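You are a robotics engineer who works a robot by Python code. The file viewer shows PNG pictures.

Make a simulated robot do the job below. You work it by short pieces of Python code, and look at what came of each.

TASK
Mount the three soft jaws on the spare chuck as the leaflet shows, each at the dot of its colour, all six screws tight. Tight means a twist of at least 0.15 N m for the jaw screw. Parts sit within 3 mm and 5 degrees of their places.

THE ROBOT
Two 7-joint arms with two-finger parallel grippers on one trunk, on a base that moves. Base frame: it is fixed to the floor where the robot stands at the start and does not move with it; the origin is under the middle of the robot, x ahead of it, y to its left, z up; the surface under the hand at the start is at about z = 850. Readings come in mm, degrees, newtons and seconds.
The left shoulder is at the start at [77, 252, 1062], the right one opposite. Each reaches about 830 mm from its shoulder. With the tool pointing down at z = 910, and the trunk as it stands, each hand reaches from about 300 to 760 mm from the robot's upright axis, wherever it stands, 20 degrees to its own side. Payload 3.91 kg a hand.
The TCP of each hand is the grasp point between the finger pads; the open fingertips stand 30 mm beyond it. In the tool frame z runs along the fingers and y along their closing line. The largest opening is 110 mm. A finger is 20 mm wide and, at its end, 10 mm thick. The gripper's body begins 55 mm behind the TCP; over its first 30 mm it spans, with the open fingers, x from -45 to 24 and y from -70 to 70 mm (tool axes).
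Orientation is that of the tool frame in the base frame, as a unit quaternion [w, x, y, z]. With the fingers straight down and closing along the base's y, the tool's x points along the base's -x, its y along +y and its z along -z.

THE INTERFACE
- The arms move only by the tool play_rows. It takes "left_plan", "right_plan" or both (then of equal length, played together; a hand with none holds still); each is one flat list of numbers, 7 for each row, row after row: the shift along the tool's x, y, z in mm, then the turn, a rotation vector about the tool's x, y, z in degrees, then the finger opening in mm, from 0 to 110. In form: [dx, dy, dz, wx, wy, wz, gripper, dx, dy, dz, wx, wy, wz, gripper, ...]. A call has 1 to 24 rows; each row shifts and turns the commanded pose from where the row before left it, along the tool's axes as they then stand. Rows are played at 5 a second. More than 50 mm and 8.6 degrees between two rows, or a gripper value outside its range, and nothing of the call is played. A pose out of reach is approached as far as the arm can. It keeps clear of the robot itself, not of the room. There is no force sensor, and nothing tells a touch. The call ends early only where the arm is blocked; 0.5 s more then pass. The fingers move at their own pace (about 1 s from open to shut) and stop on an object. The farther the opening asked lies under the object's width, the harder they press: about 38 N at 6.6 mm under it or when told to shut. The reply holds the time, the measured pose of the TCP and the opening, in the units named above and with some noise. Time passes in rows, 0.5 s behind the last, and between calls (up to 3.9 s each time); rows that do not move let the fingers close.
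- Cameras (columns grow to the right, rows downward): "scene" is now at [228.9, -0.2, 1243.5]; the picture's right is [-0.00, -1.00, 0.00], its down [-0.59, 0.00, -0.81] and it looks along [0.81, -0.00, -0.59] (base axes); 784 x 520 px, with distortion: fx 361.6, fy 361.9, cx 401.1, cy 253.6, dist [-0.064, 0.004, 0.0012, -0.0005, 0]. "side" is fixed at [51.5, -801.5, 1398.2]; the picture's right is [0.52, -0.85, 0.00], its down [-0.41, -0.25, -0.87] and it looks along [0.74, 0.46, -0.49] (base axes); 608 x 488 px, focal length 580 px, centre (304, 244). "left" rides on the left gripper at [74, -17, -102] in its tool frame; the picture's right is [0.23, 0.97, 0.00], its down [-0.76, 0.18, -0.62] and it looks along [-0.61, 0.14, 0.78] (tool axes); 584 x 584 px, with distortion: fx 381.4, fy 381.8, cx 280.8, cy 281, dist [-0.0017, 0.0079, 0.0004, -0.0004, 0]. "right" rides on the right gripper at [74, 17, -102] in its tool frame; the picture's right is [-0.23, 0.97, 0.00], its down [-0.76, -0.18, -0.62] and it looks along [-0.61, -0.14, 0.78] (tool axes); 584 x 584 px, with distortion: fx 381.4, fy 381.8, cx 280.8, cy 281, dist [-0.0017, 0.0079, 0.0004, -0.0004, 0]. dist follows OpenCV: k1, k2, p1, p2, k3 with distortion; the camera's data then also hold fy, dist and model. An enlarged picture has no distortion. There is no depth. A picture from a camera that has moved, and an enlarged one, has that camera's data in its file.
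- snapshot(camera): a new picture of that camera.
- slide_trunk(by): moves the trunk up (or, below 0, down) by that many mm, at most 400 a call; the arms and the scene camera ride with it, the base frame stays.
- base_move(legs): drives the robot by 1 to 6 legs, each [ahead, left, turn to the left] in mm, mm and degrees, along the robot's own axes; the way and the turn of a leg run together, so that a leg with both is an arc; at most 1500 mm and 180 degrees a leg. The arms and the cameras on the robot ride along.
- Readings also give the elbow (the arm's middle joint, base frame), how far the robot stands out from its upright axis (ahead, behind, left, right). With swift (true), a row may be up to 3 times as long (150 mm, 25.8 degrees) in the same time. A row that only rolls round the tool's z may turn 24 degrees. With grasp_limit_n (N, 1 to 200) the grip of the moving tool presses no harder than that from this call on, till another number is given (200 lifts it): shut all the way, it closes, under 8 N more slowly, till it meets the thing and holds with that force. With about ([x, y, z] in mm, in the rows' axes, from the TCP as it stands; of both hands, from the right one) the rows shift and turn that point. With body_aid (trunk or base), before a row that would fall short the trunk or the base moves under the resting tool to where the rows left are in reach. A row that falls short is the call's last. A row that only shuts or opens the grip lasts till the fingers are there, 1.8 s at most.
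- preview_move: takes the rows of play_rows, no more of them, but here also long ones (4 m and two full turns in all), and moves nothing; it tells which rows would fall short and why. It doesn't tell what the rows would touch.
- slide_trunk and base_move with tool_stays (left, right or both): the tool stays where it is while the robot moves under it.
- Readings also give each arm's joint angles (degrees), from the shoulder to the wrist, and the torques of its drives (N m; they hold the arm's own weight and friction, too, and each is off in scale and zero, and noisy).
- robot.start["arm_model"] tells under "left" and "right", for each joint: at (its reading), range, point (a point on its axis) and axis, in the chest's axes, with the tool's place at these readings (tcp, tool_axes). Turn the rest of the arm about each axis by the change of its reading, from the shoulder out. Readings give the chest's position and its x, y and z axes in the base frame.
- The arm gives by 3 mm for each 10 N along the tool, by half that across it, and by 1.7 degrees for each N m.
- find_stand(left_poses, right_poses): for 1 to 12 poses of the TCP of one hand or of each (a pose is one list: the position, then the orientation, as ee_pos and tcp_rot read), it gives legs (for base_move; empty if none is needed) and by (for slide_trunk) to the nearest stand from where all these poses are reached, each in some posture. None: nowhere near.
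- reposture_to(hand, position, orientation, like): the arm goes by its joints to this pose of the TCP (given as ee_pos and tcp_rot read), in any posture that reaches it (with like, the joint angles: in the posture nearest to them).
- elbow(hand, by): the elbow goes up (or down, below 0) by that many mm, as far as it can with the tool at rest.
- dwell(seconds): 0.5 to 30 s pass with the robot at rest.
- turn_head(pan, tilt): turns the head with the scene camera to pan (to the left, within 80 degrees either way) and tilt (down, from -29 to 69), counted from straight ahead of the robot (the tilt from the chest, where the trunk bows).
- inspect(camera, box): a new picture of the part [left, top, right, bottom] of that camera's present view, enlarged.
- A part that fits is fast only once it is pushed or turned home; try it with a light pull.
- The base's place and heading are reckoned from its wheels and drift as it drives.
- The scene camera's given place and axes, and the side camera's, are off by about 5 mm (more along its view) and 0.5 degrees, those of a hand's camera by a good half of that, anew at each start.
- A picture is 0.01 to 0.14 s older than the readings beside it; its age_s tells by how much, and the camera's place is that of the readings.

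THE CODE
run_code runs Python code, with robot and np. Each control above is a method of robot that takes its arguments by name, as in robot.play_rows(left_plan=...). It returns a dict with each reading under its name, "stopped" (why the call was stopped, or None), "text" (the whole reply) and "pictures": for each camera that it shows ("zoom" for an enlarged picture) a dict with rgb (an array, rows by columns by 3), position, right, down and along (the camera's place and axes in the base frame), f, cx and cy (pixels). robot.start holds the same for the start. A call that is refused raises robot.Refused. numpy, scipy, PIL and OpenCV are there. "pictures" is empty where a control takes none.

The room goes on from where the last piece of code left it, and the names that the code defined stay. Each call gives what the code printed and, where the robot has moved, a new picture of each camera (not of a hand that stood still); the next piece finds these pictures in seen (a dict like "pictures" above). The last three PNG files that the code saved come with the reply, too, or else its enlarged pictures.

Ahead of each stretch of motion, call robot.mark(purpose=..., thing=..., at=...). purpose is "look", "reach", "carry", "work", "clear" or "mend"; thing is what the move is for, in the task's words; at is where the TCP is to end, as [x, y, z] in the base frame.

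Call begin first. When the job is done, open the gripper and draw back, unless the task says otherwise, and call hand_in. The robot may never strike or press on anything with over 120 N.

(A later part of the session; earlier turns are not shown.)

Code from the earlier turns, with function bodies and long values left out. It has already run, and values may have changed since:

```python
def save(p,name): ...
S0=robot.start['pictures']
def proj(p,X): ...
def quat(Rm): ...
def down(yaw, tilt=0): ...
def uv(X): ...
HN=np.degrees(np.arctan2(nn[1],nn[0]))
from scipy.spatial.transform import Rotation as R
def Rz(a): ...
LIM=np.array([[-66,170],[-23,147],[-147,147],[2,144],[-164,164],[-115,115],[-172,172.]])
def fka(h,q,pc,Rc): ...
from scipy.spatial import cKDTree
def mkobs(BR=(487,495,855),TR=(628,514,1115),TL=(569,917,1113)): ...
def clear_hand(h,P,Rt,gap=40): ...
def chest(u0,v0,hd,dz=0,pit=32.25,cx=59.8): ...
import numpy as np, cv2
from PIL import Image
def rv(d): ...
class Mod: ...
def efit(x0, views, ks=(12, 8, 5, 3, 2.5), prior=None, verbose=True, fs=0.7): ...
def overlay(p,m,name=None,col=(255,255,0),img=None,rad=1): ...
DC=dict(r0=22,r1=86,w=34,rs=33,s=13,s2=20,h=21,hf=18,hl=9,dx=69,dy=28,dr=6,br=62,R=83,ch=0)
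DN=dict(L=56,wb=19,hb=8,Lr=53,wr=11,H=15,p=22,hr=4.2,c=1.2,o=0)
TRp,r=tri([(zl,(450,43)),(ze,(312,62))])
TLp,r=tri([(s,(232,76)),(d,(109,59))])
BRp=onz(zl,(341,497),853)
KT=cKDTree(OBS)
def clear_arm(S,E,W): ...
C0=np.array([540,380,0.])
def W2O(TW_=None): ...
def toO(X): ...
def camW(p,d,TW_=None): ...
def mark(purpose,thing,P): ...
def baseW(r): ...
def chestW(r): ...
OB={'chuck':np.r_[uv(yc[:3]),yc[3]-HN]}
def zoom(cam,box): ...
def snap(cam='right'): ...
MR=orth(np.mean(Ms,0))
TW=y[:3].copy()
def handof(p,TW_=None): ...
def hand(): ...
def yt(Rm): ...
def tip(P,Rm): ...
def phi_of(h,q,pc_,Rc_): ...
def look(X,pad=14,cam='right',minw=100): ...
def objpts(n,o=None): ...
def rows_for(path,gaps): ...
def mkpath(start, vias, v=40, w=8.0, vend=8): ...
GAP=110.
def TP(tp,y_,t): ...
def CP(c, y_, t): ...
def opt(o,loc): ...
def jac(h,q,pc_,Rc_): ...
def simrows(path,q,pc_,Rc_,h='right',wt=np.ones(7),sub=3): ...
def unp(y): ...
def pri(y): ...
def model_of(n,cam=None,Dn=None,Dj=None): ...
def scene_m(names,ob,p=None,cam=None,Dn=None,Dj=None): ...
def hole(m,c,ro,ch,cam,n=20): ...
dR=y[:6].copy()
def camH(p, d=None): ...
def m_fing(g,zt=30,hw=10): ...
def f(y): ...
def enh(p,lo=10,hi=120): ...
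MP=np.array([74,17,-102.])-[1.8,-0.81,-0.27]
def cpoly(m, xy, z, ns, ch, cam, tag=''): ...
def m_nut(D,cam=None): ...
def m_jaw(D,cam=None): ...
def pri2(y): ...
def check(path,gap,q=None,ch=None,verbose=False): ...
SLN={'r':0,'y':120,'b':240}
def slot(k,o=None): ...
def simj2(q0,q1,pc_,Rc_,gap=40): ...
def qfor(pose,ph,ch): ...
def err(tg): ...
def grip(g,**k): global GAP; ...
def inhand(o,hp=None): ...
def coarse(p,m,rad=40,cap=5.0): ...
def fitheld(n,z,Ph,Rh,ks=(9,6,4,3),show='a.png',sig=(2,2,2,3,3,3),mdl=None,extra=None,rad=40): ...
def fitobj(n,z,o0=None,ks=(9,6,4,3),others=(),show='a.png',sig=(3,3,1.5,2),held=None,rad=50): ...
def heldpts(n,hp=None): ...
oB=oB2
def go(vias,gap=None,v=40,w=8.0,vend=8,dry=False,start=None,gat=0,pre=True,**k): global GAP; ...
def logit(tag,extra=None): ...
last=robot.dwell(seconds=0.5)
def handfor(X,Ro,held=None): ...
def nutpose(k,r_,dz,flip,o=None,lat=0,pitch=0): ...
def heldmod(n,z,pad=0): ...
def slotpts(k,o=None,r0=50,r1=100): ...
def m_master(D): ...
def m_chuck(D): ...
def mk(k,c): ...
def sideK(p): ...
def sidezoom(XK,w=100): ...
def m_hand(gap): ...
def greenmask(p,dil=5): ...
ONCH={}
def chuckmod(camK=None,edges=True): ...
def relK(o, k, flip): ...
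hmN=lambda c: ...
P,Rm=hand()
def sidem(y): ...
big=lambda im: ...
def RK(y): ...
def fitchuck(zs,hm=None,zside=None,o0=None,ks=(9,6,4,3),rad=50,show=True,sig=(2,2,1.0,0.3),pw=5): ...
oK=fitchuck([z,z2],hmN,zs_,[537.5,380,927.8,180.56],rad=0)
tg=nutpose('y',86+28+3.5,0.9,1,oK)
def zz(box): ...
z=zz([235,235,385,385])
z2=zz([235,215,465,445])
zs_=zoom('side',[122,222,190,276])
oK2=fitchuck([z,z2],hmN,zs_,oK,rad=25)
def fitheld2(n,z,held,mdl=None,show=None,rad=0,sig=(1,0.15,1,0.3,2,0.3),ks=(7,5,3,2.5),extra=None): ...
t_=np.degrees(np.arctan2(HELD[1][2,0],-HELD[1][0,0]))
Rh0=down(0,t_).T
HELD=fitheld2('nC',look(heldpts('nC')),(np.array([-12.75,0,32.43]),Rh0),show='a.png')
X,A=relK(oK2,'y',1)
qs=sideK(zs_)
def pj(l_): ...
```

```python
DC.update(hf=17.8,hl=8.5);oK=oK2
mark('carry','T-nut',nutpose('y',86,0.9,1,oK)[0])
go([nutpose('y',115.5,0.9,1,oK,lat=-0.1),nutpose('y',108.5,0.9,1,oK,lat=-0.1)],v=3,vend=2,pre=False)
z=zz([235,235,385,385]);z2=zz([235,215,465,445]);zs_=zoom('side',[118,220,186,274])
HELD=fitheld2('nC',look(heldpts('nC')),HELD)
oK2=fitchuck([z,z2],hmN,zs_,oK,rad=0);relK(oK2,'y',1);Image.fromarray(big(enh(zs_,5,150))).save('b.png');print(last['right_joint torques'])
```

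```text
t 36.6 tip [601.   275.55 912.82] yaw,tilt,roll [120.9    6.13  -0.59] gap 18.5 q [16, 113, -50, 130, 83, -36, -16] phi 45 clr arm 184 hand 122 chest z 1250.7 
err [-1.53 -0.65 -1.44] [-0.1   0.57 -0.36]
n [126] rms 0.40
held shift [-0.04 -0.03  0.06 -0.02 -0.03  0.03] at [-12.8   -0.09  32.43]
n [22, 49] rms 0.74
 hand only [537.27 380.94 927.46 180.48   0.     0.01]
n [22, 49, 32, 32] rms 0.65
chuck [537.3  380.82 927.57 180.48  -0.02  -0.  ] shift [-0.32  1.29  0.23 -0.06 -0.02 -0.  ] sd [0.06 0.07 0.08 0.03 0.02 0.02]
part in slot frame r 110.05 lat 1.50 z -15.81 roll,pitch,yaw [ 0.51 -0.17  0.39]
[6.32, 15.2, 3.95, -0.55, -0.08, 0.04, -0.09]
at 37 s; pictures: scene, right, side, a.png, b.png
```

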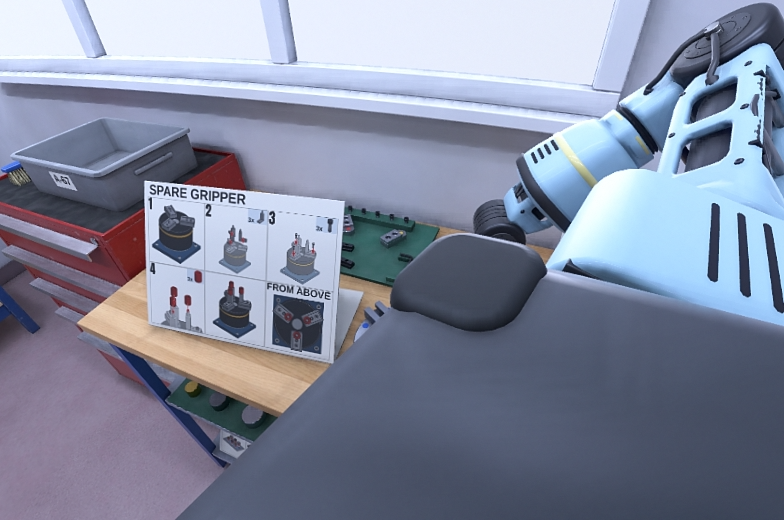

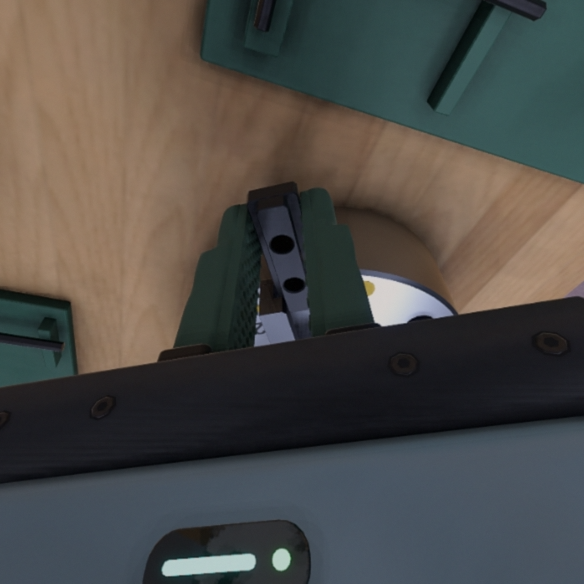

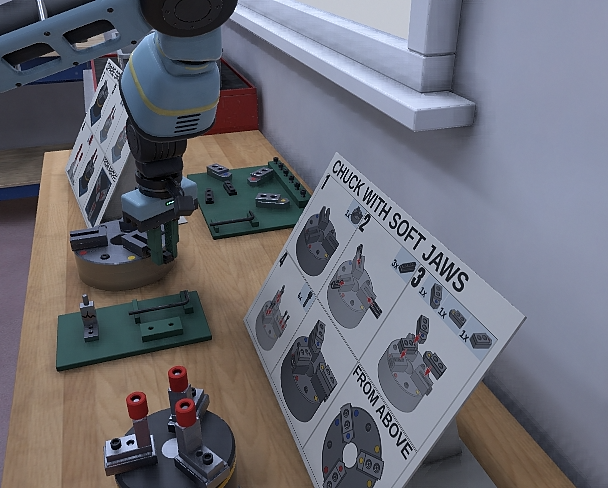

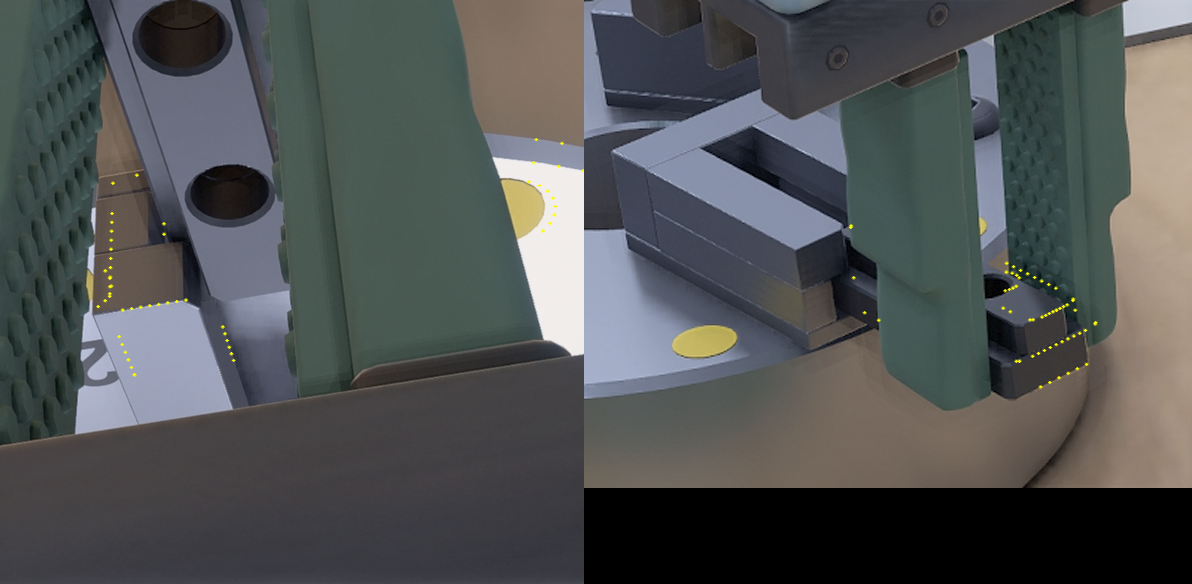

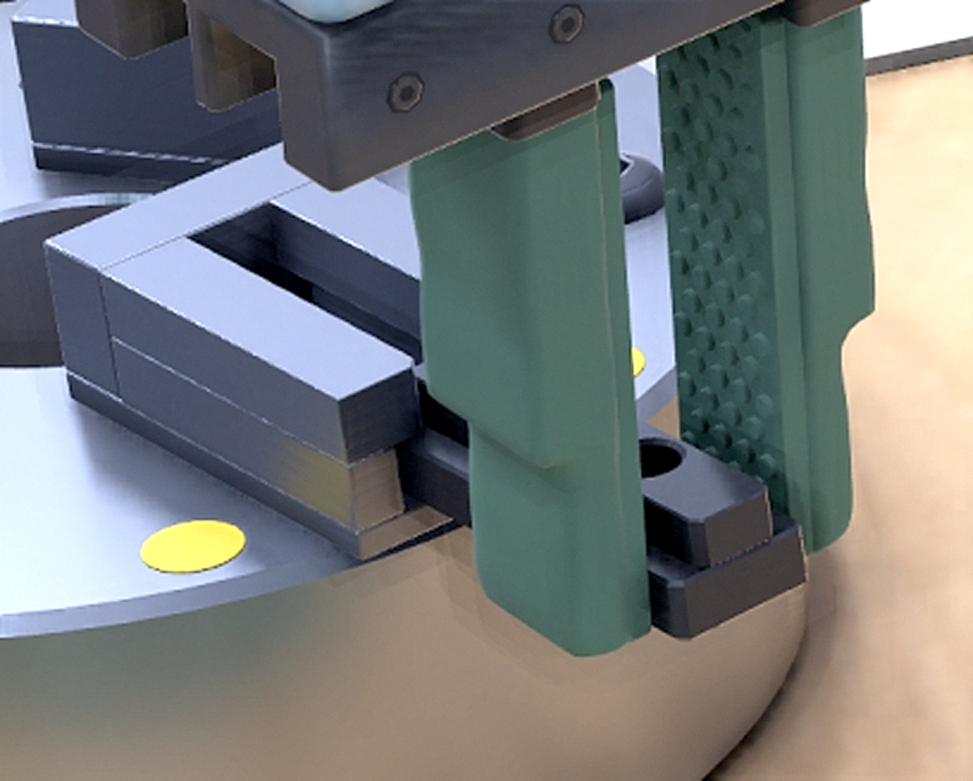

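```python
def err(tg):
    global ERR
    P,Rm=hand();ERR=tg[0]-P;return ERR
def co(o): return o-np.r_[ERR,0]   # the object in the new reading's frame, if the hand went where it was sent
ERR=np.array([-1.53,-0.65,-1.44])
oK=fitchuck([z,z2],hmN,zs_,co(oK),rad=0);relK(oK,'y',1)
```

```text
n [37, 63] rms 0.60
 hand only [539.35 379.82 928.93 180.63  -0.02  -0.05]
n [37, 62, 49, 49] rms 0.57
chuck [539.21 380.01 928.72 180.6   -0.01  -0.06] shift [ 0.06 -0.17 -0.06  0.06 -0.01 -0.06] sd [0.05 0.04 0.06 0.03 0.02 0.02]
part in slot frame r 108.38 lat 0.04 z -16.95 roll,pitch,yaw [ 0.51 -0.17  0.27]
at 37 s; pictures: a.png
```

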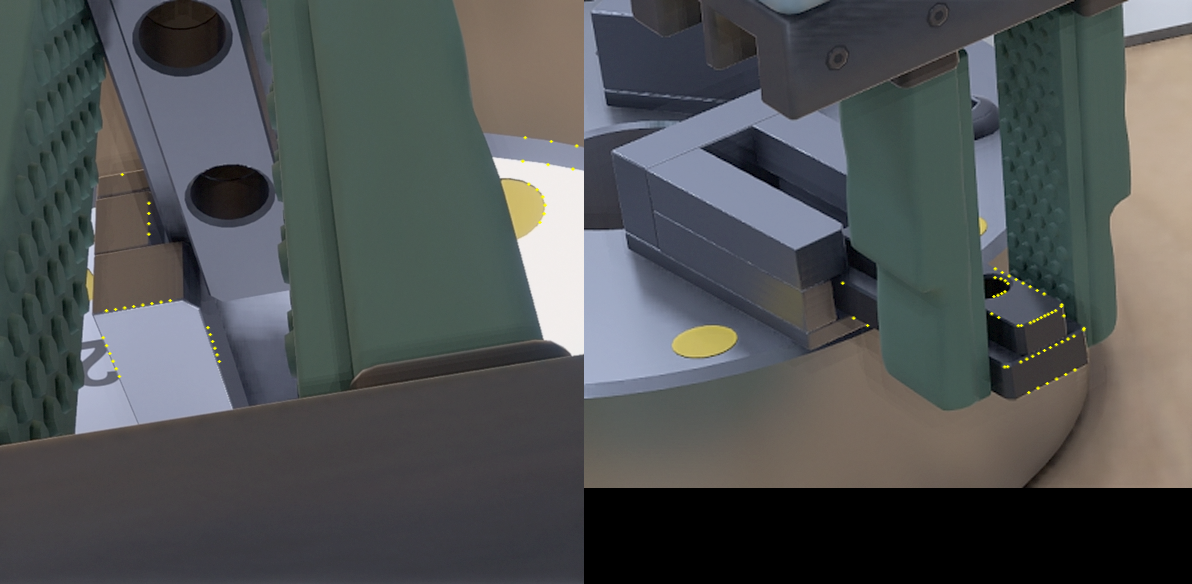

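```python
def rep(): return handof(snap())
CMD=rep()
def hand(): return CMD[0].copy(),CMD[1].copy()
def fixcam(z):
    A,b=W2O();P,Rm=CMD;z['position']=A@(P+Rm@MP)+b;z['right'],z['down'],z['along']=(A@Rm@MR).T;z.update(gap=last['right_finger_gap'],TW=TW.copy());return z
def zz(box): return fixcam(zoom('right',box))
def look(X,pad=14,minw=100):
    p=fixcam(dict(S0['right']));u_=proj(camW(p,dR),np.array(X).reshape(-1,3)).reshape(-1,2);W=584
    lo=np.clip(u_.min(0)-pad,0,W);hi=np.clip(u_.max(0)+pad,0,W);c=(lo+hi)/2;w=min(max((hi-lo).max(),minw),W)/2
    c=np.clip(c,w,W-w);return zz([c[0]-w,c[1]-w,c[0]+w,c[1]+w])
def diff():
    P,Rm=rep();return P-CMD[0],np.degrees(R.from_matrix(Rm@CMD[1].T).as_rotvec())
def blend(g=0.35):
    global CMD
    d,w_=diff();CMD=(CMD[0]+g*d,rv(g*w_)@CMD[1])
def status(r=None):
    r=r or last;pc_,Rc_=chestW(r);q=r['right_joint angles'];S,E,W,*_=fka('right',q,pc_,Rc_);P,Rm=hand();d,w_=diff()
    print('t',r['clock'],'tip',tip(P,Rm).round(1),'ytr',np.round(yt(Rm),1),'gap',r['right_finger_gap'],'q',np.round(q).astype(int).tolist(),'phi %d'%phi_of('right',q,pc_,Rc_),'clr %d/%d'%(clear_arm(S,E,W),clear_hand('right',P,Rm,r['right_finger_gap'])[0]),'read-cmd',d.round(1),w_.round(1),'STOPPED '+str(r['stopped']) if r['stopped'] else '')
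def play(rows,**k):
    global last,CMD
    for i in range(0,len(rows),24):
        last=robot.play_rows(right_plan=[float(x) for x in np.concatenate(rows[i:i+24])],**k)
        if last['stopped']: print('STOPPED',last['text']);CMD=rep();return False
        P,Rm=CMD
        for r_ in rows[i:i+24]: P=P+Rm@r_[:3];Rm=Rm@rv(r_[3:6])
        CMD=(P,Rm)
    return True
def go(vias,gap=None,v=40,w=8.0,vend=8,dry=False,gat=0,pre=True,quiet=False,**k):
    global GAP
    start=hand();path=mkpath(start,vias,v,w,vend);gap=GAP if gap is None else gap;n=len(path)-1
    rows=rows_for(path,[gap if i>=int(gat*n) else GAP for i in range(n)])
    if pre:
        m=check(path,max(gap,GAP,20),verbose=(dry=='v'))
        if m[1]<12 or m[2]<4 or m[0]<2: print('too close');return False
    if dry: return path
    if pre=='p' and n<=24:
        t=robot.preview_move(right_plan=[float(x) for x in np.concatenate(rows)])['text']
        if t!='every row is in reach': print('PREVIEW',t);return False
    ok=play(rows,**k);GAP=gap
    if np.linalg.norm(path[-1][0]-start[0])>100: blend()
    if not quiet: status()
    return ok
def repost(P,Rt,q,h='right'):
    global last,CMD
    A,b=W2O();last=robot.reposture_to(hand=h,position=toO(P).tolist(),orientation=[float(x) for x in quat(A@Rt)],like=[float(x) for x in q]);CMD=(P-Rt@[-1.5,0.5,0],Rt);blend(0.5);status()
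# the reading's orientation is noisy: take the one that was sent, and keep the measured place in the slot
t0_=nutpose('y',108.4,0.85,1,oK,lat=0.04);CMD=t0_
go([nutpose('y',86,0.8,1,oK)],v=7,vend=3,pre=False)
z=zz([235,215,385,365]);z2=zz([235,175,465,405]);zs_=zoom('side',[112,216,180,270])
H0=HELD;HELD=fitheld2('nC',look(heldpts('nC')),HELD)
oK2=fitchuck([z2,z],hmN,zs_,oK,rad=0);relK(oK2,'y',1);
```

```text
t 38.0 tip [589.5 294.8 912.7] ytr [120.6   6.3  -0.1] gap 18.5 q [16, 110, -45, 130, 81, -42, -12] phi 51 clr 188/138 read-cmd [-1.8  0.5 -1.2] [ 0.1 -0.4  0.2] 
n [118] rms 0.41
held shift [-0.02 -0.02  0.03 -0.02 -0.01  0.  ] at [-12.82  -0.11  32.46]
n [95, 49] rms 0.48
 hand only [539.32 380.51 928.87 180.58  -0.01   0.  ]
n [93, 44, 47, 47] rms 0.56
chuck [539.27 380.67 928.65 180.58   0.01   0.01] shift [ 0.06  0.66 -0.07 -0.02  0.01  0.01] sd [0.04 0.04 0.05 0.03 0.02 0.02]
part in slot frame r 86.52 lat -0.34 z -16.96 roll,pitch,yaw [-0.02  0.01  0.02]
at 38 s; pictures: scene, right, side, a.png
```

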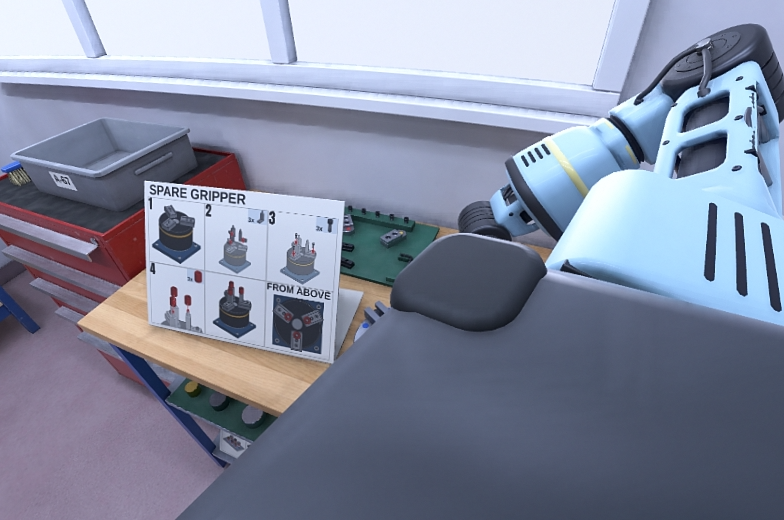

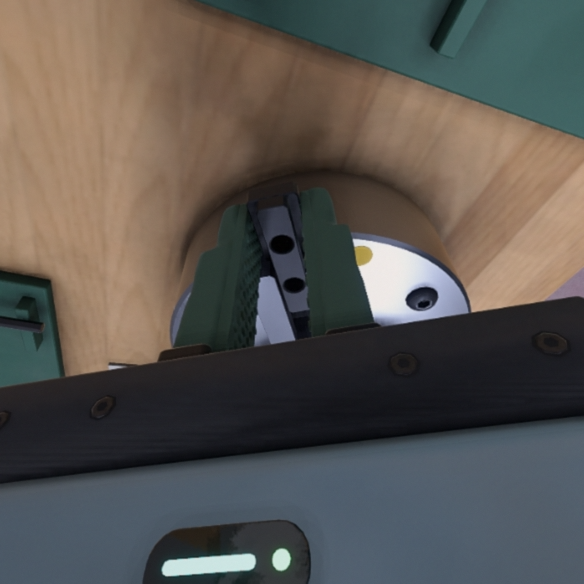

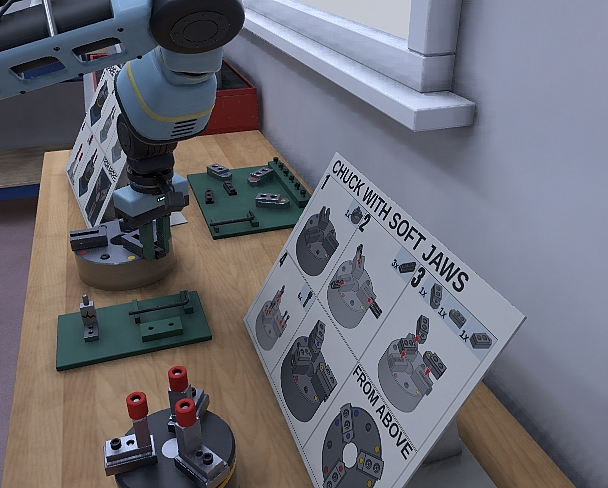

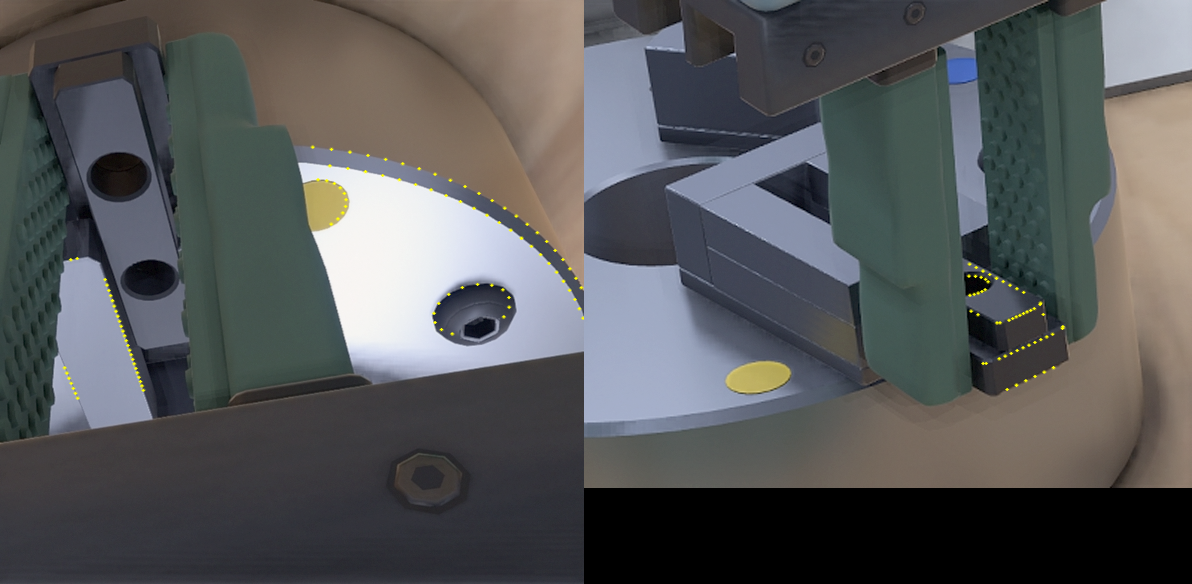

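```python
oK=oK2;sl=slot('y',oK);P,Rm=hand();er=Rz(sl[3])[:,0]
def rcorner(sg_): P,Rm=hand();return ((P+Rm@[10*sg_,0,30]-sl[:3])@Rz(sl[3]))
print(rcorner(-1));r0_=rcorner(-1)[0]
mark('work','T-nut',P+er*(93-r0_))
grip(27);go([(P+er*(119-r0_),Rm)],v=20,pre=False,quiet=True);grip(3)
zs_=zoom('side',[112,216,192,280]);save(zs_,'b.png')
go([(P+er*(93.0-r0_),Rm)],v=8,vend=2,pre=False)
z2=zz([215,175,465,425]);o3=fitchuck([z2],None,None,oK,rad=0);print('corner',(CMD[0]+Rm@[-10,0,30]-slot('y',o3)[:3])@Rz(sl[3]))
save(zoom('side',[112,216,192,280]),'c.png')
```

```text
[ 89.58  -0.45 -14.82]
gap 27.2
gap 4.1
t 42.3 tip [591.3 291.8 912.7] ytr [120.6   6.3  -0.1] gap 4.1 q [16, 110, -46, 130, 81, -41, -12] phi 50 clr 190/135 read-cmd [-3.3 -0.4 -1.7] [ 0.  -0.4  0.1] 
n [82] rms 0.51
chuck [538.99 381.64 928.73 180.53  -0.     0.01] shift [-0.28  0.97  0.08 -0.05 -0.    0.01] sd [0.07 0.06 0.08 0.03 0.02 0.02]
corner [ 93.98  -0.7  -14.9 ]
at 42 s; pictures: scene, right, side, b.png, a.png, c.png
```

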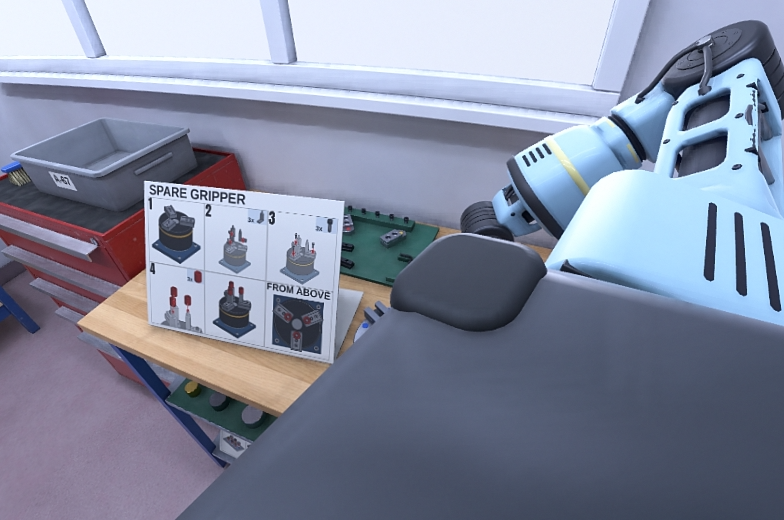

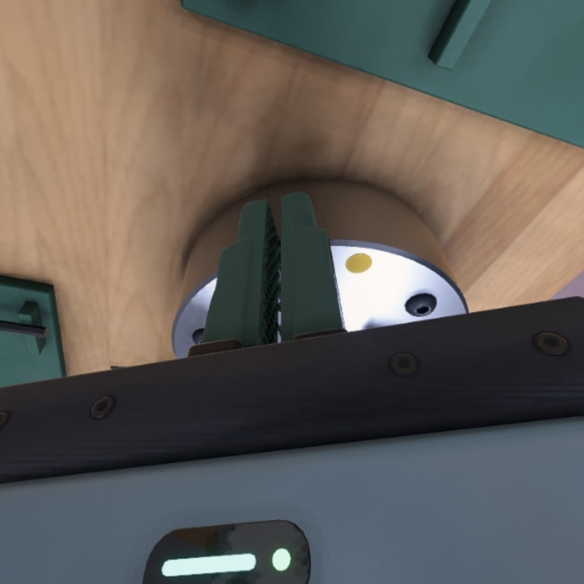

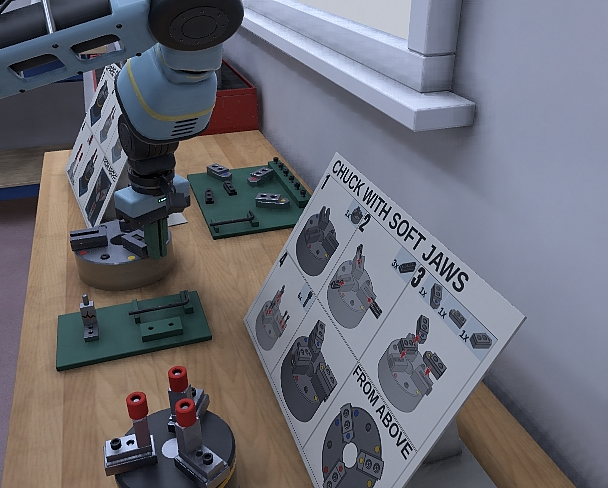

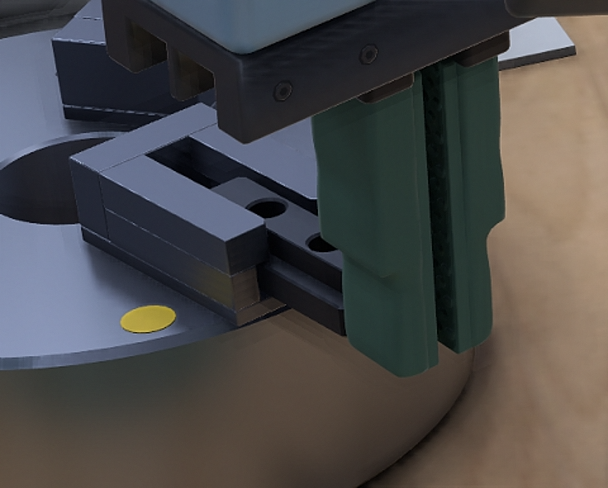

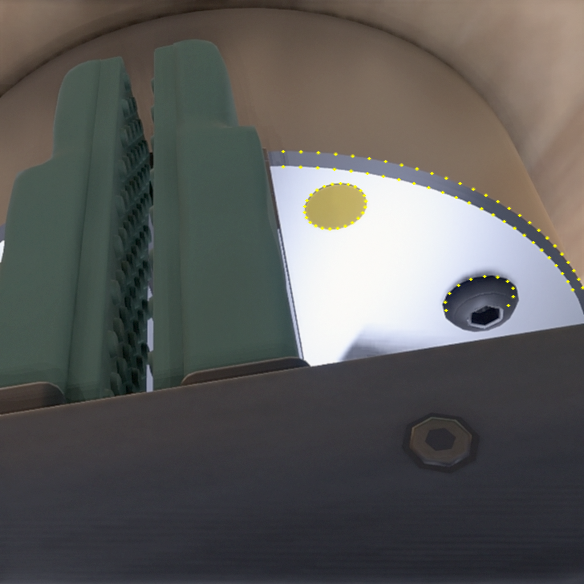

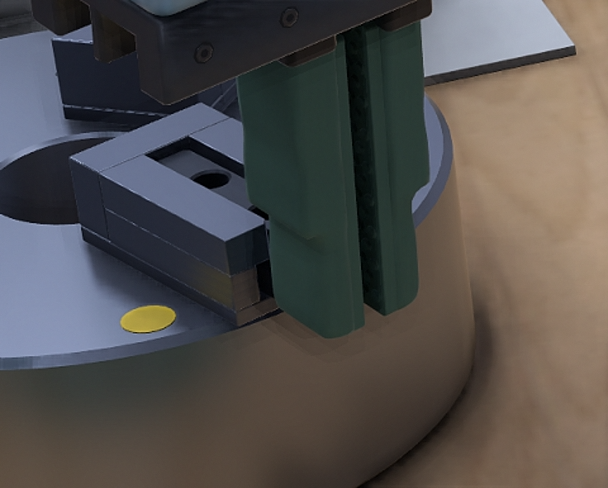

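```python
def nutK(k,r_,lat=0,dz=0): a=SLN[k];return np.r_[Rz(a)@[r_,lat,-DC['hf']+dz],a]
def fitnut(k,q,occ=None,r0=66,show='a.png'):
    # q: a camera in the chuck's frame
    base=chuckmod(edges=False);base.P=[];base.T=[];base.tag=[]
    if occ is not None: base.add(occ,edges=False)
    def v(y):
        o=nutK(k,*y);return q,Mod().add(m_nut(DN,(q['position']-o[:3])@Rz(o[3])),o[:3],Rz(o[3])).add(base,edges=False)
    y,sd=efit([r0,0,0],[v],ks=(9,6,4,3),prior=lambda y:np.array([(y[0]-r0)/5,y[1]/0.3,y[2]/0.05]));print('nut',k,y,sd)
    if show: overlay(*v(y),show,img=enh(q,5,170))
    return y
def handK(o): P,Rm=hand();A=Rz(o[3]).T;return Mod().add(m_hand(last['right_finger_gap']),A@(P-o[:3]),A@Rm,edges=False)
zs_=zoom('side',[118,225,170,266]);fitnut('y',sideK(zs_),handK(o3))
```

```text
n [27] rms 0.62
nut y [64.56  0.69  0.02] [0.08 0.05 0.03]
at 42 s; pictures: a.png
```

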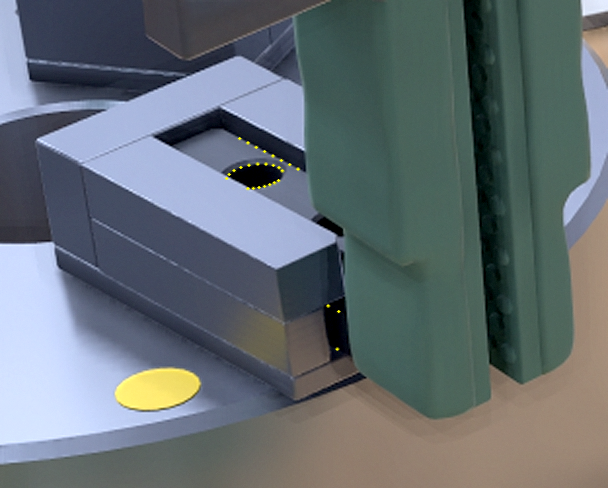

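```python
ONCH['ny']=('n',nutK('y',66));OB['chuck']=np.r_[537.5,380.5,927.7,180.56]
def chestAt(u,v,hd): return chest(u,v,hd,176,11.3,-2.2)
def ride(pose,u,v,hd):
    p,h=baseW(last);A=Rz(hd-h);return (A@(pose[0]-np.r_[p,0])+[u,v,0],A@pose[1])
def drive(u,v,hd,**k):
    global last,CMD
    p,h=baseW(last);d=Rz(-h)[:2,:2]@(np.array([u,v])-p);t=hd-h
    # clearance of the arm as it rides along
    q=np.array(last['right_joint angles']);pc_,Rc_=chestW(last);o=[]
    for a in np.linspace(0,1,12):
        A=Rz(t*a);pp=np.r_[p+(np.array([u,v])-p)*a,0];S,E,W,P,Rm,*_=fka('right',q,A@(pc_-np.r_[p,0])+pp,A@Rc_);o.append((clear_arm(S,E,W),clear_hand('right',P,Rm,GAP)[0],KT.query(tip(P,Rm))[0],tip(P,Rm)[2]))
    m=np.min(o,0);print('ride clearance',m.round())
    if k.pop('dry',False): return
    assert m[0]>15 and m[1]>15
    if abs(t)>1.0:
        a=np.radians(t);V=np.array([[np.sin(a),-(1-np.cos(a))],[1-np.cos(a),np.sin(a)]])/a;d=np.linalg.solve(V,d)
    else: t=0.
    last=robot.base_move(legs=[[float(d[0]),float(d[1]),float(t)]],**k);p2,h2=baseW(last);A=Rz(h2-h);CMD=(A@(CMD[0]-np.r_[p,0])+np.r_[p2,0],A@CMD[1]);blend(0.3);print('base',p2,round(h2,1),last['stopped']);status()
P,Rm=hand();up=(P+er*14+[0,0,70],Rm);check(mkpath(hand(),[(P+er*8+[0,0,8],Rm),up]),20);qu=check.q
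oA=OB['nA'];gA=TP(opt(oA,(13,0,1.6)),oA[3],5)
for v0 in (380,420):
  ch=chestAt(97,v0,60);print(v0,ch[0]+ch[1]@[20,-252,0],tip(*ride(up,97,v0,60)))
  for ph in (95,110,125):
    ps=TP((775,540,945),93,5);q1=qfor(ps,ph,ch)
    if q1 is None: print(ph,None);continue
    print(ph,q1.round(),simj2(qu,q1,*ch),end=' ');check(mkpath(ps,[TP(opt(oA,(10,0,30)),oA[3],5),gA]),34,q1,ch)
```

```text
plan: rows 4 margin 11 arm 191 hand 133 lowest 996 tip 187 err -0.0 q end [24, 123, -48, 133, 101, -41, -27] phi 46
380 [ 323.94  269.08 1245.48] [619.68 350.54 982.73]
95 [ 73.  68. -66.  82.  82. -82. -22.] [  72.   75. 1004.  168.  931.] plan: rows 6 margin 31 arm 13 hand 71 lowest 934 tip 159 err -0.0 q end [75, 44, -68, 50, 76, -76, -29] phi 100
110 [ 56.  62. -38.  82.  71. -92. -24.] [  72.   75. 1018.  169.  945.] plan: rows 6 margin 21 arm 6 hand 71 lowest 934 tip 159 err -0.0 q end [66, 40, -45, 50, 60, -84, -33] phi 119
125 [  47.   54.  -19.   82.   60. -101.  -28.] [  71.   75. 1019.  161.  945.] plan: rows 6 margin 13 arm 1 hand 71 lowest 934 tip 159 err -0.0 q end [62, 35, -30, 50, 48, -88, -36] phi 132
420 [ 323.94  309.08 1245.48] [619.68 390.54 982.73]
95 [ 63.  74. -55.  87.  82. -82. -23.] [  72.   75. 1015.  135.  943.] plan: rows 6 margin 30 arm 19 hand 71 lowest 934 tip 159 err -0.0 q end [67, 51, -59, 61, 72, -79, -28] phi 103
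110 [ 44.  66. -26.  87.  71. -93. -25.] [  72.   60. 1019.  133.  945.] plan: rows 6 margin 19 arm 12 hand 71 lowest 934 tip 159 err -0.0 q end [57, 45, -36, 61, 58, -87, -32] phi 121
125 [  38.   56.   -9.   87.   60. -103.  -30.] [  68.   44. 1019.  128.  945.] plan: rows 6 margin 12 arm 6 hand 71 lowest 934 tip 159 err -0.0 q end [54, 40, -23, 61, 48, -92, -35] phi 133
at 42 s; pictures: none, as the robot has not moved
```

```python
FS=np.array([0,35,80,115,160,210,260,308.]);FR=np.array([52,50,71,71,65,50,47,62.])
def clear_arm(S,E,W):
    t=np.linspace(0,1,8)[:,None];A=np.vstack([S+(E-S)*t,W+(E-W)*FS[:,None]/308.6]);r=np.r_[np.full(8,63),FR]
    return (KT.query(A)[0]-r).min()
def scan(pose,chs,phs=(70,85,100,115,130)):
    for nm,ch in chs:
        row=[]
        for ph in phs:
            q=qfor(pose,ph,ch)
            if q is None: row.append('x');continue
            S,E,W,*_=fka('right',q,*ch);row.append('%d(m%d,q2 %d,q4 %d)'%(clear_arm(S,E,W),np.minimum(q-LIM[:,0],LIM[:,1]-q).min(),q[1],q[3]))
        print('   ',nm,row)
chs=[(v0,chestAt(97,v0,60)) for v0 in (380,440,500)]
for t in (5,12,18):
    print('A',t);scan(CP(opt(oA,(3,0,0.6)),oA[3],t),chs)
for t in (20,25,30):
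    print('B',t);scan(CP(opt(oB,(3,0,0.6)),oB[3],t),[(v0,chestAt(97,v0,60)) for v0 in (260,340,420)])
```

```text
A 5
    380 ['19(m39,q2 44,q4 50)', '16(m45,q2 45,q4 50)', '12(m39,q2 44,q4 50)', '8(m33,q2 40,q4 50)', '4(m27,q2 36,q4 50)']
    440 ['30(m38,q2 56,q4 65)', '25(m46,q2 56,q4 65)', '20(m37,q2 54,q4 65)', '15(m30,q2 49,q4 65)', '11(m23,q2 43,q4 65)']
    500 ['33(m37,q2 66,q4 75)', '26(m46,q2 66,q4 75)', '19(m36,q2 62,q4 75)', '15(m28,q2 55,q4 75)', '12(m20,q2 47,q4 75)']
A 12
    380 ['33(m38,q2 49,q4 56)', '32(m52,q2 50,q4 56)', '29(m45,q2 48,q4 56)', '25(m37,q2 44,q4 56)', '20(m31,q2 39,q4 56)']
    440 ['39(m38,q2 60,q4 69)', '36(m52,q2 61,q4 69)', '33(m43,q2 58,q4 69)', '28(m35,q2 52,q4 69)', '23(m27,q2 44,q4 69)']
    500 ['39(m38,q2 70,q4 78)', '35(m52,q2 70,q4 78)', '30(m43,q2 64,q4 78)', '25(m33,q2 57,q4 78)', '20(m25,q2 48,q4 78)']
A 18
    380 ['40(m39,q2 53,q4 61)', '40(m58,q2 54,q4 61)', '39(m50,q2 52,q4 61)', '36(m42,q2 47,q4 61)', '33(m35,q2 41,q4 61)']
    440 ['43(m39,q2 63,q4 72)', '42(m58,q2 64,q4 72)', '40(m49,q2 60,q4 72)', '37(m40,q2 54,q4 72)', '34(m32,q2 46,q4 72)']
    500 ['41(m40,q2 73,q4 80)', '39(m58,q2 72,q4 80)', '36(m48,q2 66,q4 80)', '34(m38,q2 57,q4 80)', '30(m29,q2 48,q4 80)']
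B 20
    260 ['12(m36,q2 42,q4 60)', '15(m56,q2 43,q4 60)', '17(m54,q2 42,q4 60)', '17(m47,q2 38,q4 60)', '14(m40,q2 33,q4 60)']
    340 ['17(m35,q2 56,q4 78)', '20(m61,q2 58,q4 78)', '21(m52,q2 55,q4 78)', '21(m43,q2 49,q4 78)', '18(m35,q2 41,q4 78)']
    420 ['17(m34,q2 69,q4 91)', '19(m52,q2 70,q4 91)', '20(m51,q2 64,q4 91)', '19(m41,q2 55,q4 91)', '16(m32,q2 45,q4 91)']
B 25
    260 ['24(m36,q2 45,q4 64)', '27(m57,q2 46,q4 64)', '29(m59,q2 45,q4 64)', '29(m51,q2 41,q4 64)', '27(m44,q2 35,q4 64)']
    340 ['26(m35,q2 59,q4 81)', '30(m62,q2 60,q4 81)', '32(m58,q2 57,q4 81)', '32(m48,q2 50,q4 81)', '28(m40,q2 42,q4 81)']
    420 ['25(m35,q2 72,q4 93)', '29(m50,q2 72,q4 93)', '30(m50,q2 65,q4 93)', '29(m46,q2 56,q4 93)', '25(m37,q2 45,q4 93)']
B 30
    260 ['36(m36,q2 48,q4 68)', '41(m58,q2 49,q4 68)', '43(m65,q2 47,q4 68)', '43(m56,q2 43,q4 68)', '40(m49,q2 36,q4 68)']
    340 ['38(m36,q2 61,q4 84)', '42(m59,q2 62,q4 84)', '45(m59,q2 59,q4 84)', '44(m54,q2 51,q4 84)', '40(m45,q2 43,q4 84)']
    420 ['36(m38,q2 74,q4 94)', '40(m49,q2 73,q4 94)', '42(m49,q2 65,q4 94)', '40(m49,q2 55,q4 94)', '35(m42,q2 45,q4 94)']
at 42 s; pictures: none, as the robot has not moved
```

```python
mark('clear','T-nut',up[0]);go([(P+er*8+[0,0,8],Rm),up],v=30)
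tA=15;gA=CP(opt(oA,(3,0,0.5)),oA[3],tA);mark('reach','T-nut',gA[0])
drive(97,420,60)
ch=chestW(last);ps=TP((778,545,945),93,tA);q1=qfor(ps,98,ch);m=simj2(np.array(last['right_joint angles']),q1,*ch);print(q1.round(),m)
z=look(np.vstack([slotpts(k) for k in 'yrb']),pad=0);save(z,'b.png')
```

```text
plan: rows 4 margin 11 arm 178 hand 133 lowest 996 tip 187 err -0.0 q end [24, 123, -48, 133, 101, -41, -27] phi 46
t 43.4 tip [598.4 279.8 982.7] ytr [120.6   6.3  -0.1] gap 4.1 q [23, 123, -47, 134, 98, -40, -24] phi 46 clr 212/157 read-cmd [-3.5  0.  -0.2] [ 0.1 -0.4  0.2] 
ride clearance [118.  82. 126. 981.]
base [ 93.74 419.24] 59.6 None
t 45.6 tip [615.6 387.1 982.2] ytr [105.6   6.3  -0.1] gap 4.1 q [23, 123, -47, 134, 98, -40, -24] phi 46 clr 121/88 read-cmd [-1.5  1.3 -1.2] [-0.  -0.2  0.2] 
[ 44.  74. -36.  88.  84. -75. -27.] [  70.   66. 1015.  129.  945.]
at 46 s; pictures: scene, right, left, side, b.png
```

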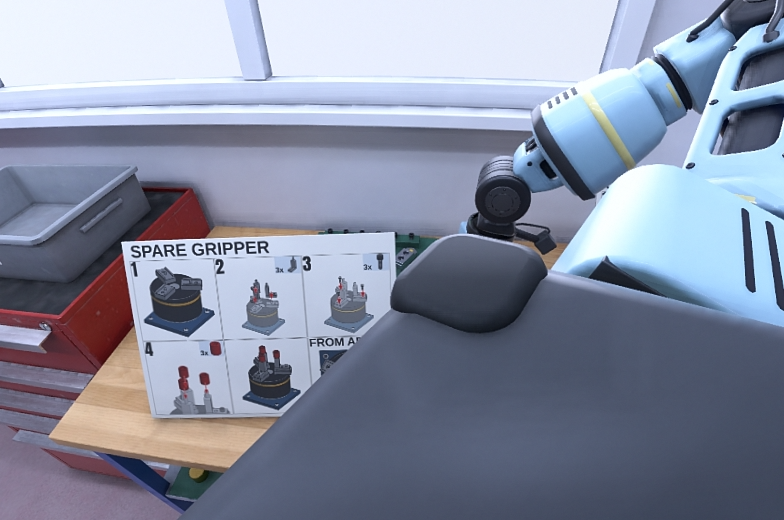

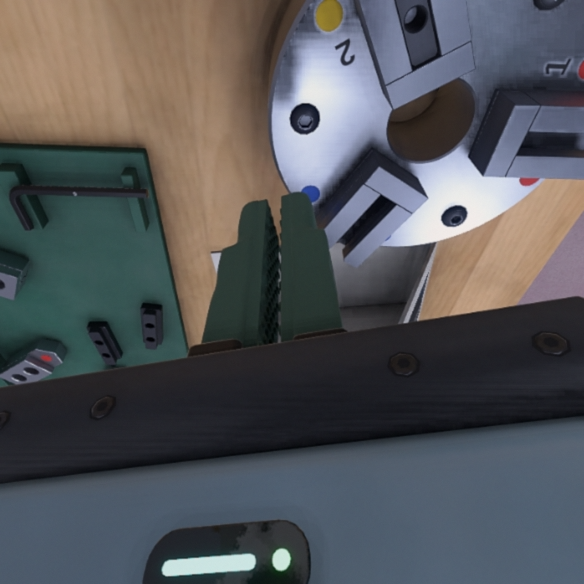

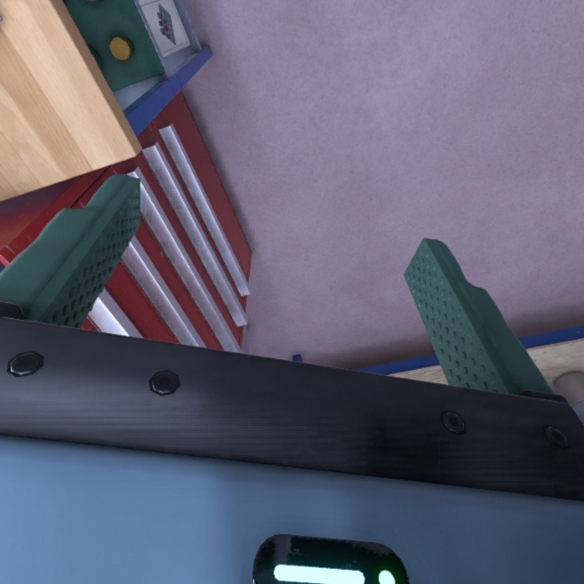

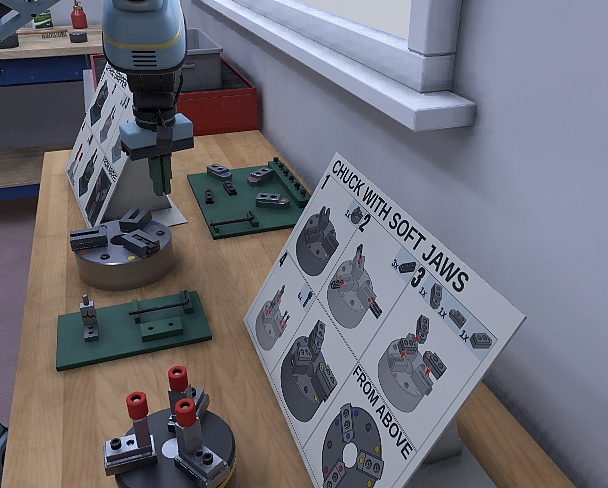

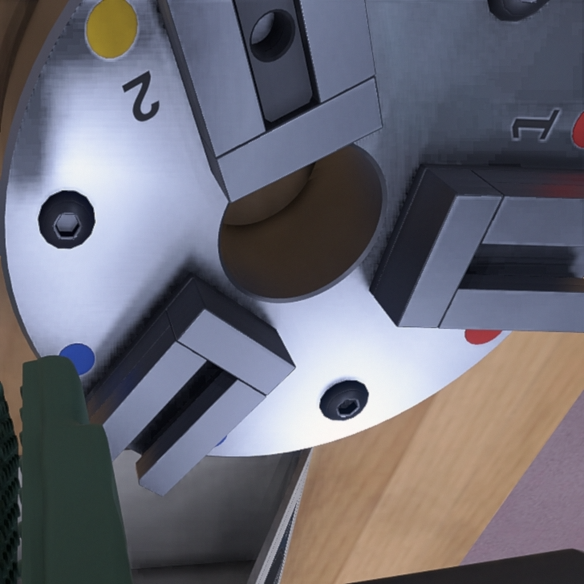

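```python
def register(of,oref,yaw=True):
    # shift the bench frame so that the fitted object lies at its reference
    global TW,CMD
    A0,b0=W2O();da=(of[3]-oref[3]) if yaw else 0.;B=Rz(da);t=np.r_[of[:2],0]-B@np.r_[oref[:2],0]   # old = B new + t
    A1=A0@B;b1=A0@t+b0;c=Rz(HN).T@(b1+A1@C0)-C0;TW=np.array([c[0],c[1],TW[2]+da])
    CMD=(B.T@(CMD[0]-t),B.T@CMD[1]);print('TW',TW)
o=fitchuck([z],None,None,rad=60,sig=(8,8,2,1.5),ks=(14,9,6,4,3),show=False)
qK=camW(z,dR,z['TW']);A=Rz(o[3]).T
def toK(q,o):
    q=dict(q);A=Rz(o[3]).T;q['position']=A@(q['position']-o[:3])
    for k in ('right','down','along'): q[k]=A@q[k]
    return q
fitnut('y',toK(qK,o),show='a.png')
ze_=zz([370,215,470,335]);register(o,OB['chuck'])
sh=OB['chuck'][:3]-[536.07,382.1,928.77];LB,LT,LL=uv(BRp)+sh,uv(TRp)+sh,uv(TLp)+sh
OBS=mkobs(LB,LT,LL);KT=cKDTree(OBS)
ze_=zz([360,215,480,335]);m=Mod();m.seg(LB,LT,120);m.seg(LB,LB+LL-LT,100);overlay(camW(ze_,dR,ze_['TW']),m,'b.png')
zs_=zoom('side',[70,80,210,240]);m2=Mod().add(m,-Rz(OB['chuck'][3]).T@OB['chuck'][:3],Rz(OB['chuck'][3]).T);overlay(sideK(zs_),m2,'c.png',rad=0.7)
ch=chestW(last);q1=qfor(ps,98,ch);m=simj2(np.array(last['right_joint angles']),q1,*ch);print(m)
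```

```text
n [661] rms 0.56
chuck [536.14 376.65 929.67 179.96  -0.06   0.06] shift [-1.36 -3.85  1.97 -0.6  -0.06  0.06] sd [0.02 0.02 0.04 0.01 0.02 0.02]
n [37] rms 0.58
nut y [64.88  0.09  0.  ] [0.06 0.03 0.03]
TW [-4.32 -2.39 -0.1 ]
[  70.   58. 1015.  123.  945.]
at 46 s; pictures: a.png, b.png, c.png
```

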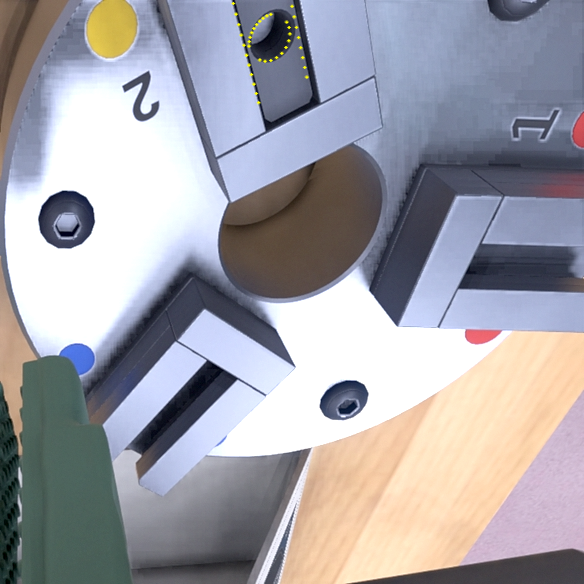

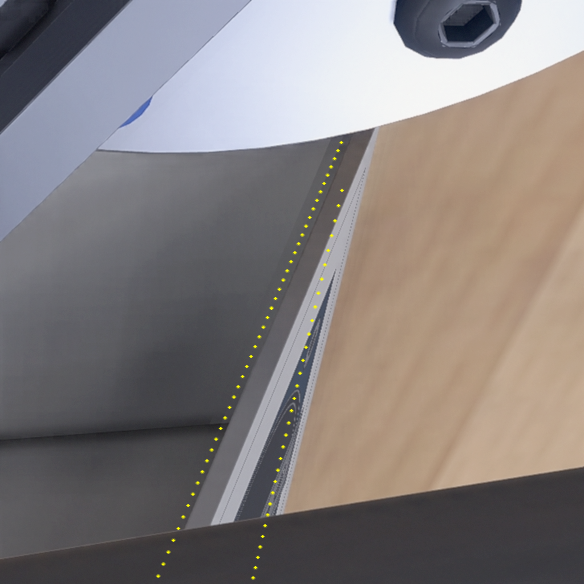

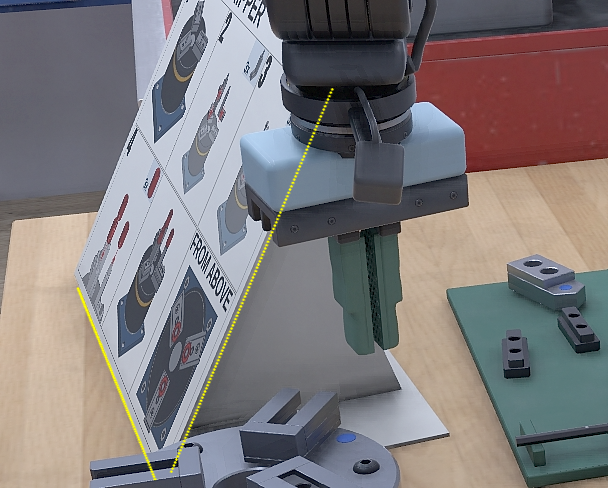

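```python
z=zz([375,0,475,100]);o=OB['chuck'].copy();q=toK(camW(z,dR,z['TW']),o)
m=chuckmod();oo=nutK('y',66);m.add(m_nut(DN,(q['position']-oo[:3])@Rz(oo[3])),oo[:3],Rz(oo[3]));overlay(q,m,'a.png')
mark('reach','T-nut',gA[0]);repost(*ps,q1)
tg=CP(opt(oA,(1,0,22)),oA[3],tA);go([tg],gap=34,v=30)
z=look(objpts('nA'));oA=fitobj('nA',z,show='b.png',rad=70)
```

```text
t 48.0 tip [778.2 544.1 945.1] ytr [93.  15.   0.1] gap 4.1 q [40, 74, -31, 89, 83, -76, -27] phi 98 clr 70/69 read-cmd [-0.4  0.5  0.5] [-0.   0.1 -0. ] 
plan: rows 6 margin 36 arm 30 hand 70 lowest 953 tip 160 err -0.0 q end [53, 54, -38, 70, 70, -77, -30] phi 113
t 49.6 tip [782.3 642.9 884.1] ytr [93.  15.   0.1] gap 33.9 q [53, 53, -38, 69, 69, -78, -30] phi 113 clr 30/83 read-cmd [ 0.6 -0.9  0.1] [-0.   0.1 -0.1] 
n [169] rms 0.51
nA [781.47 636.71 859.94  93.4 ] shift [-1.09  3.96  0.48  0.39] sd [0.01 0.06 0.07 0.03]
at 50 s; pictures: scene, right, side, a.png, b.png
```

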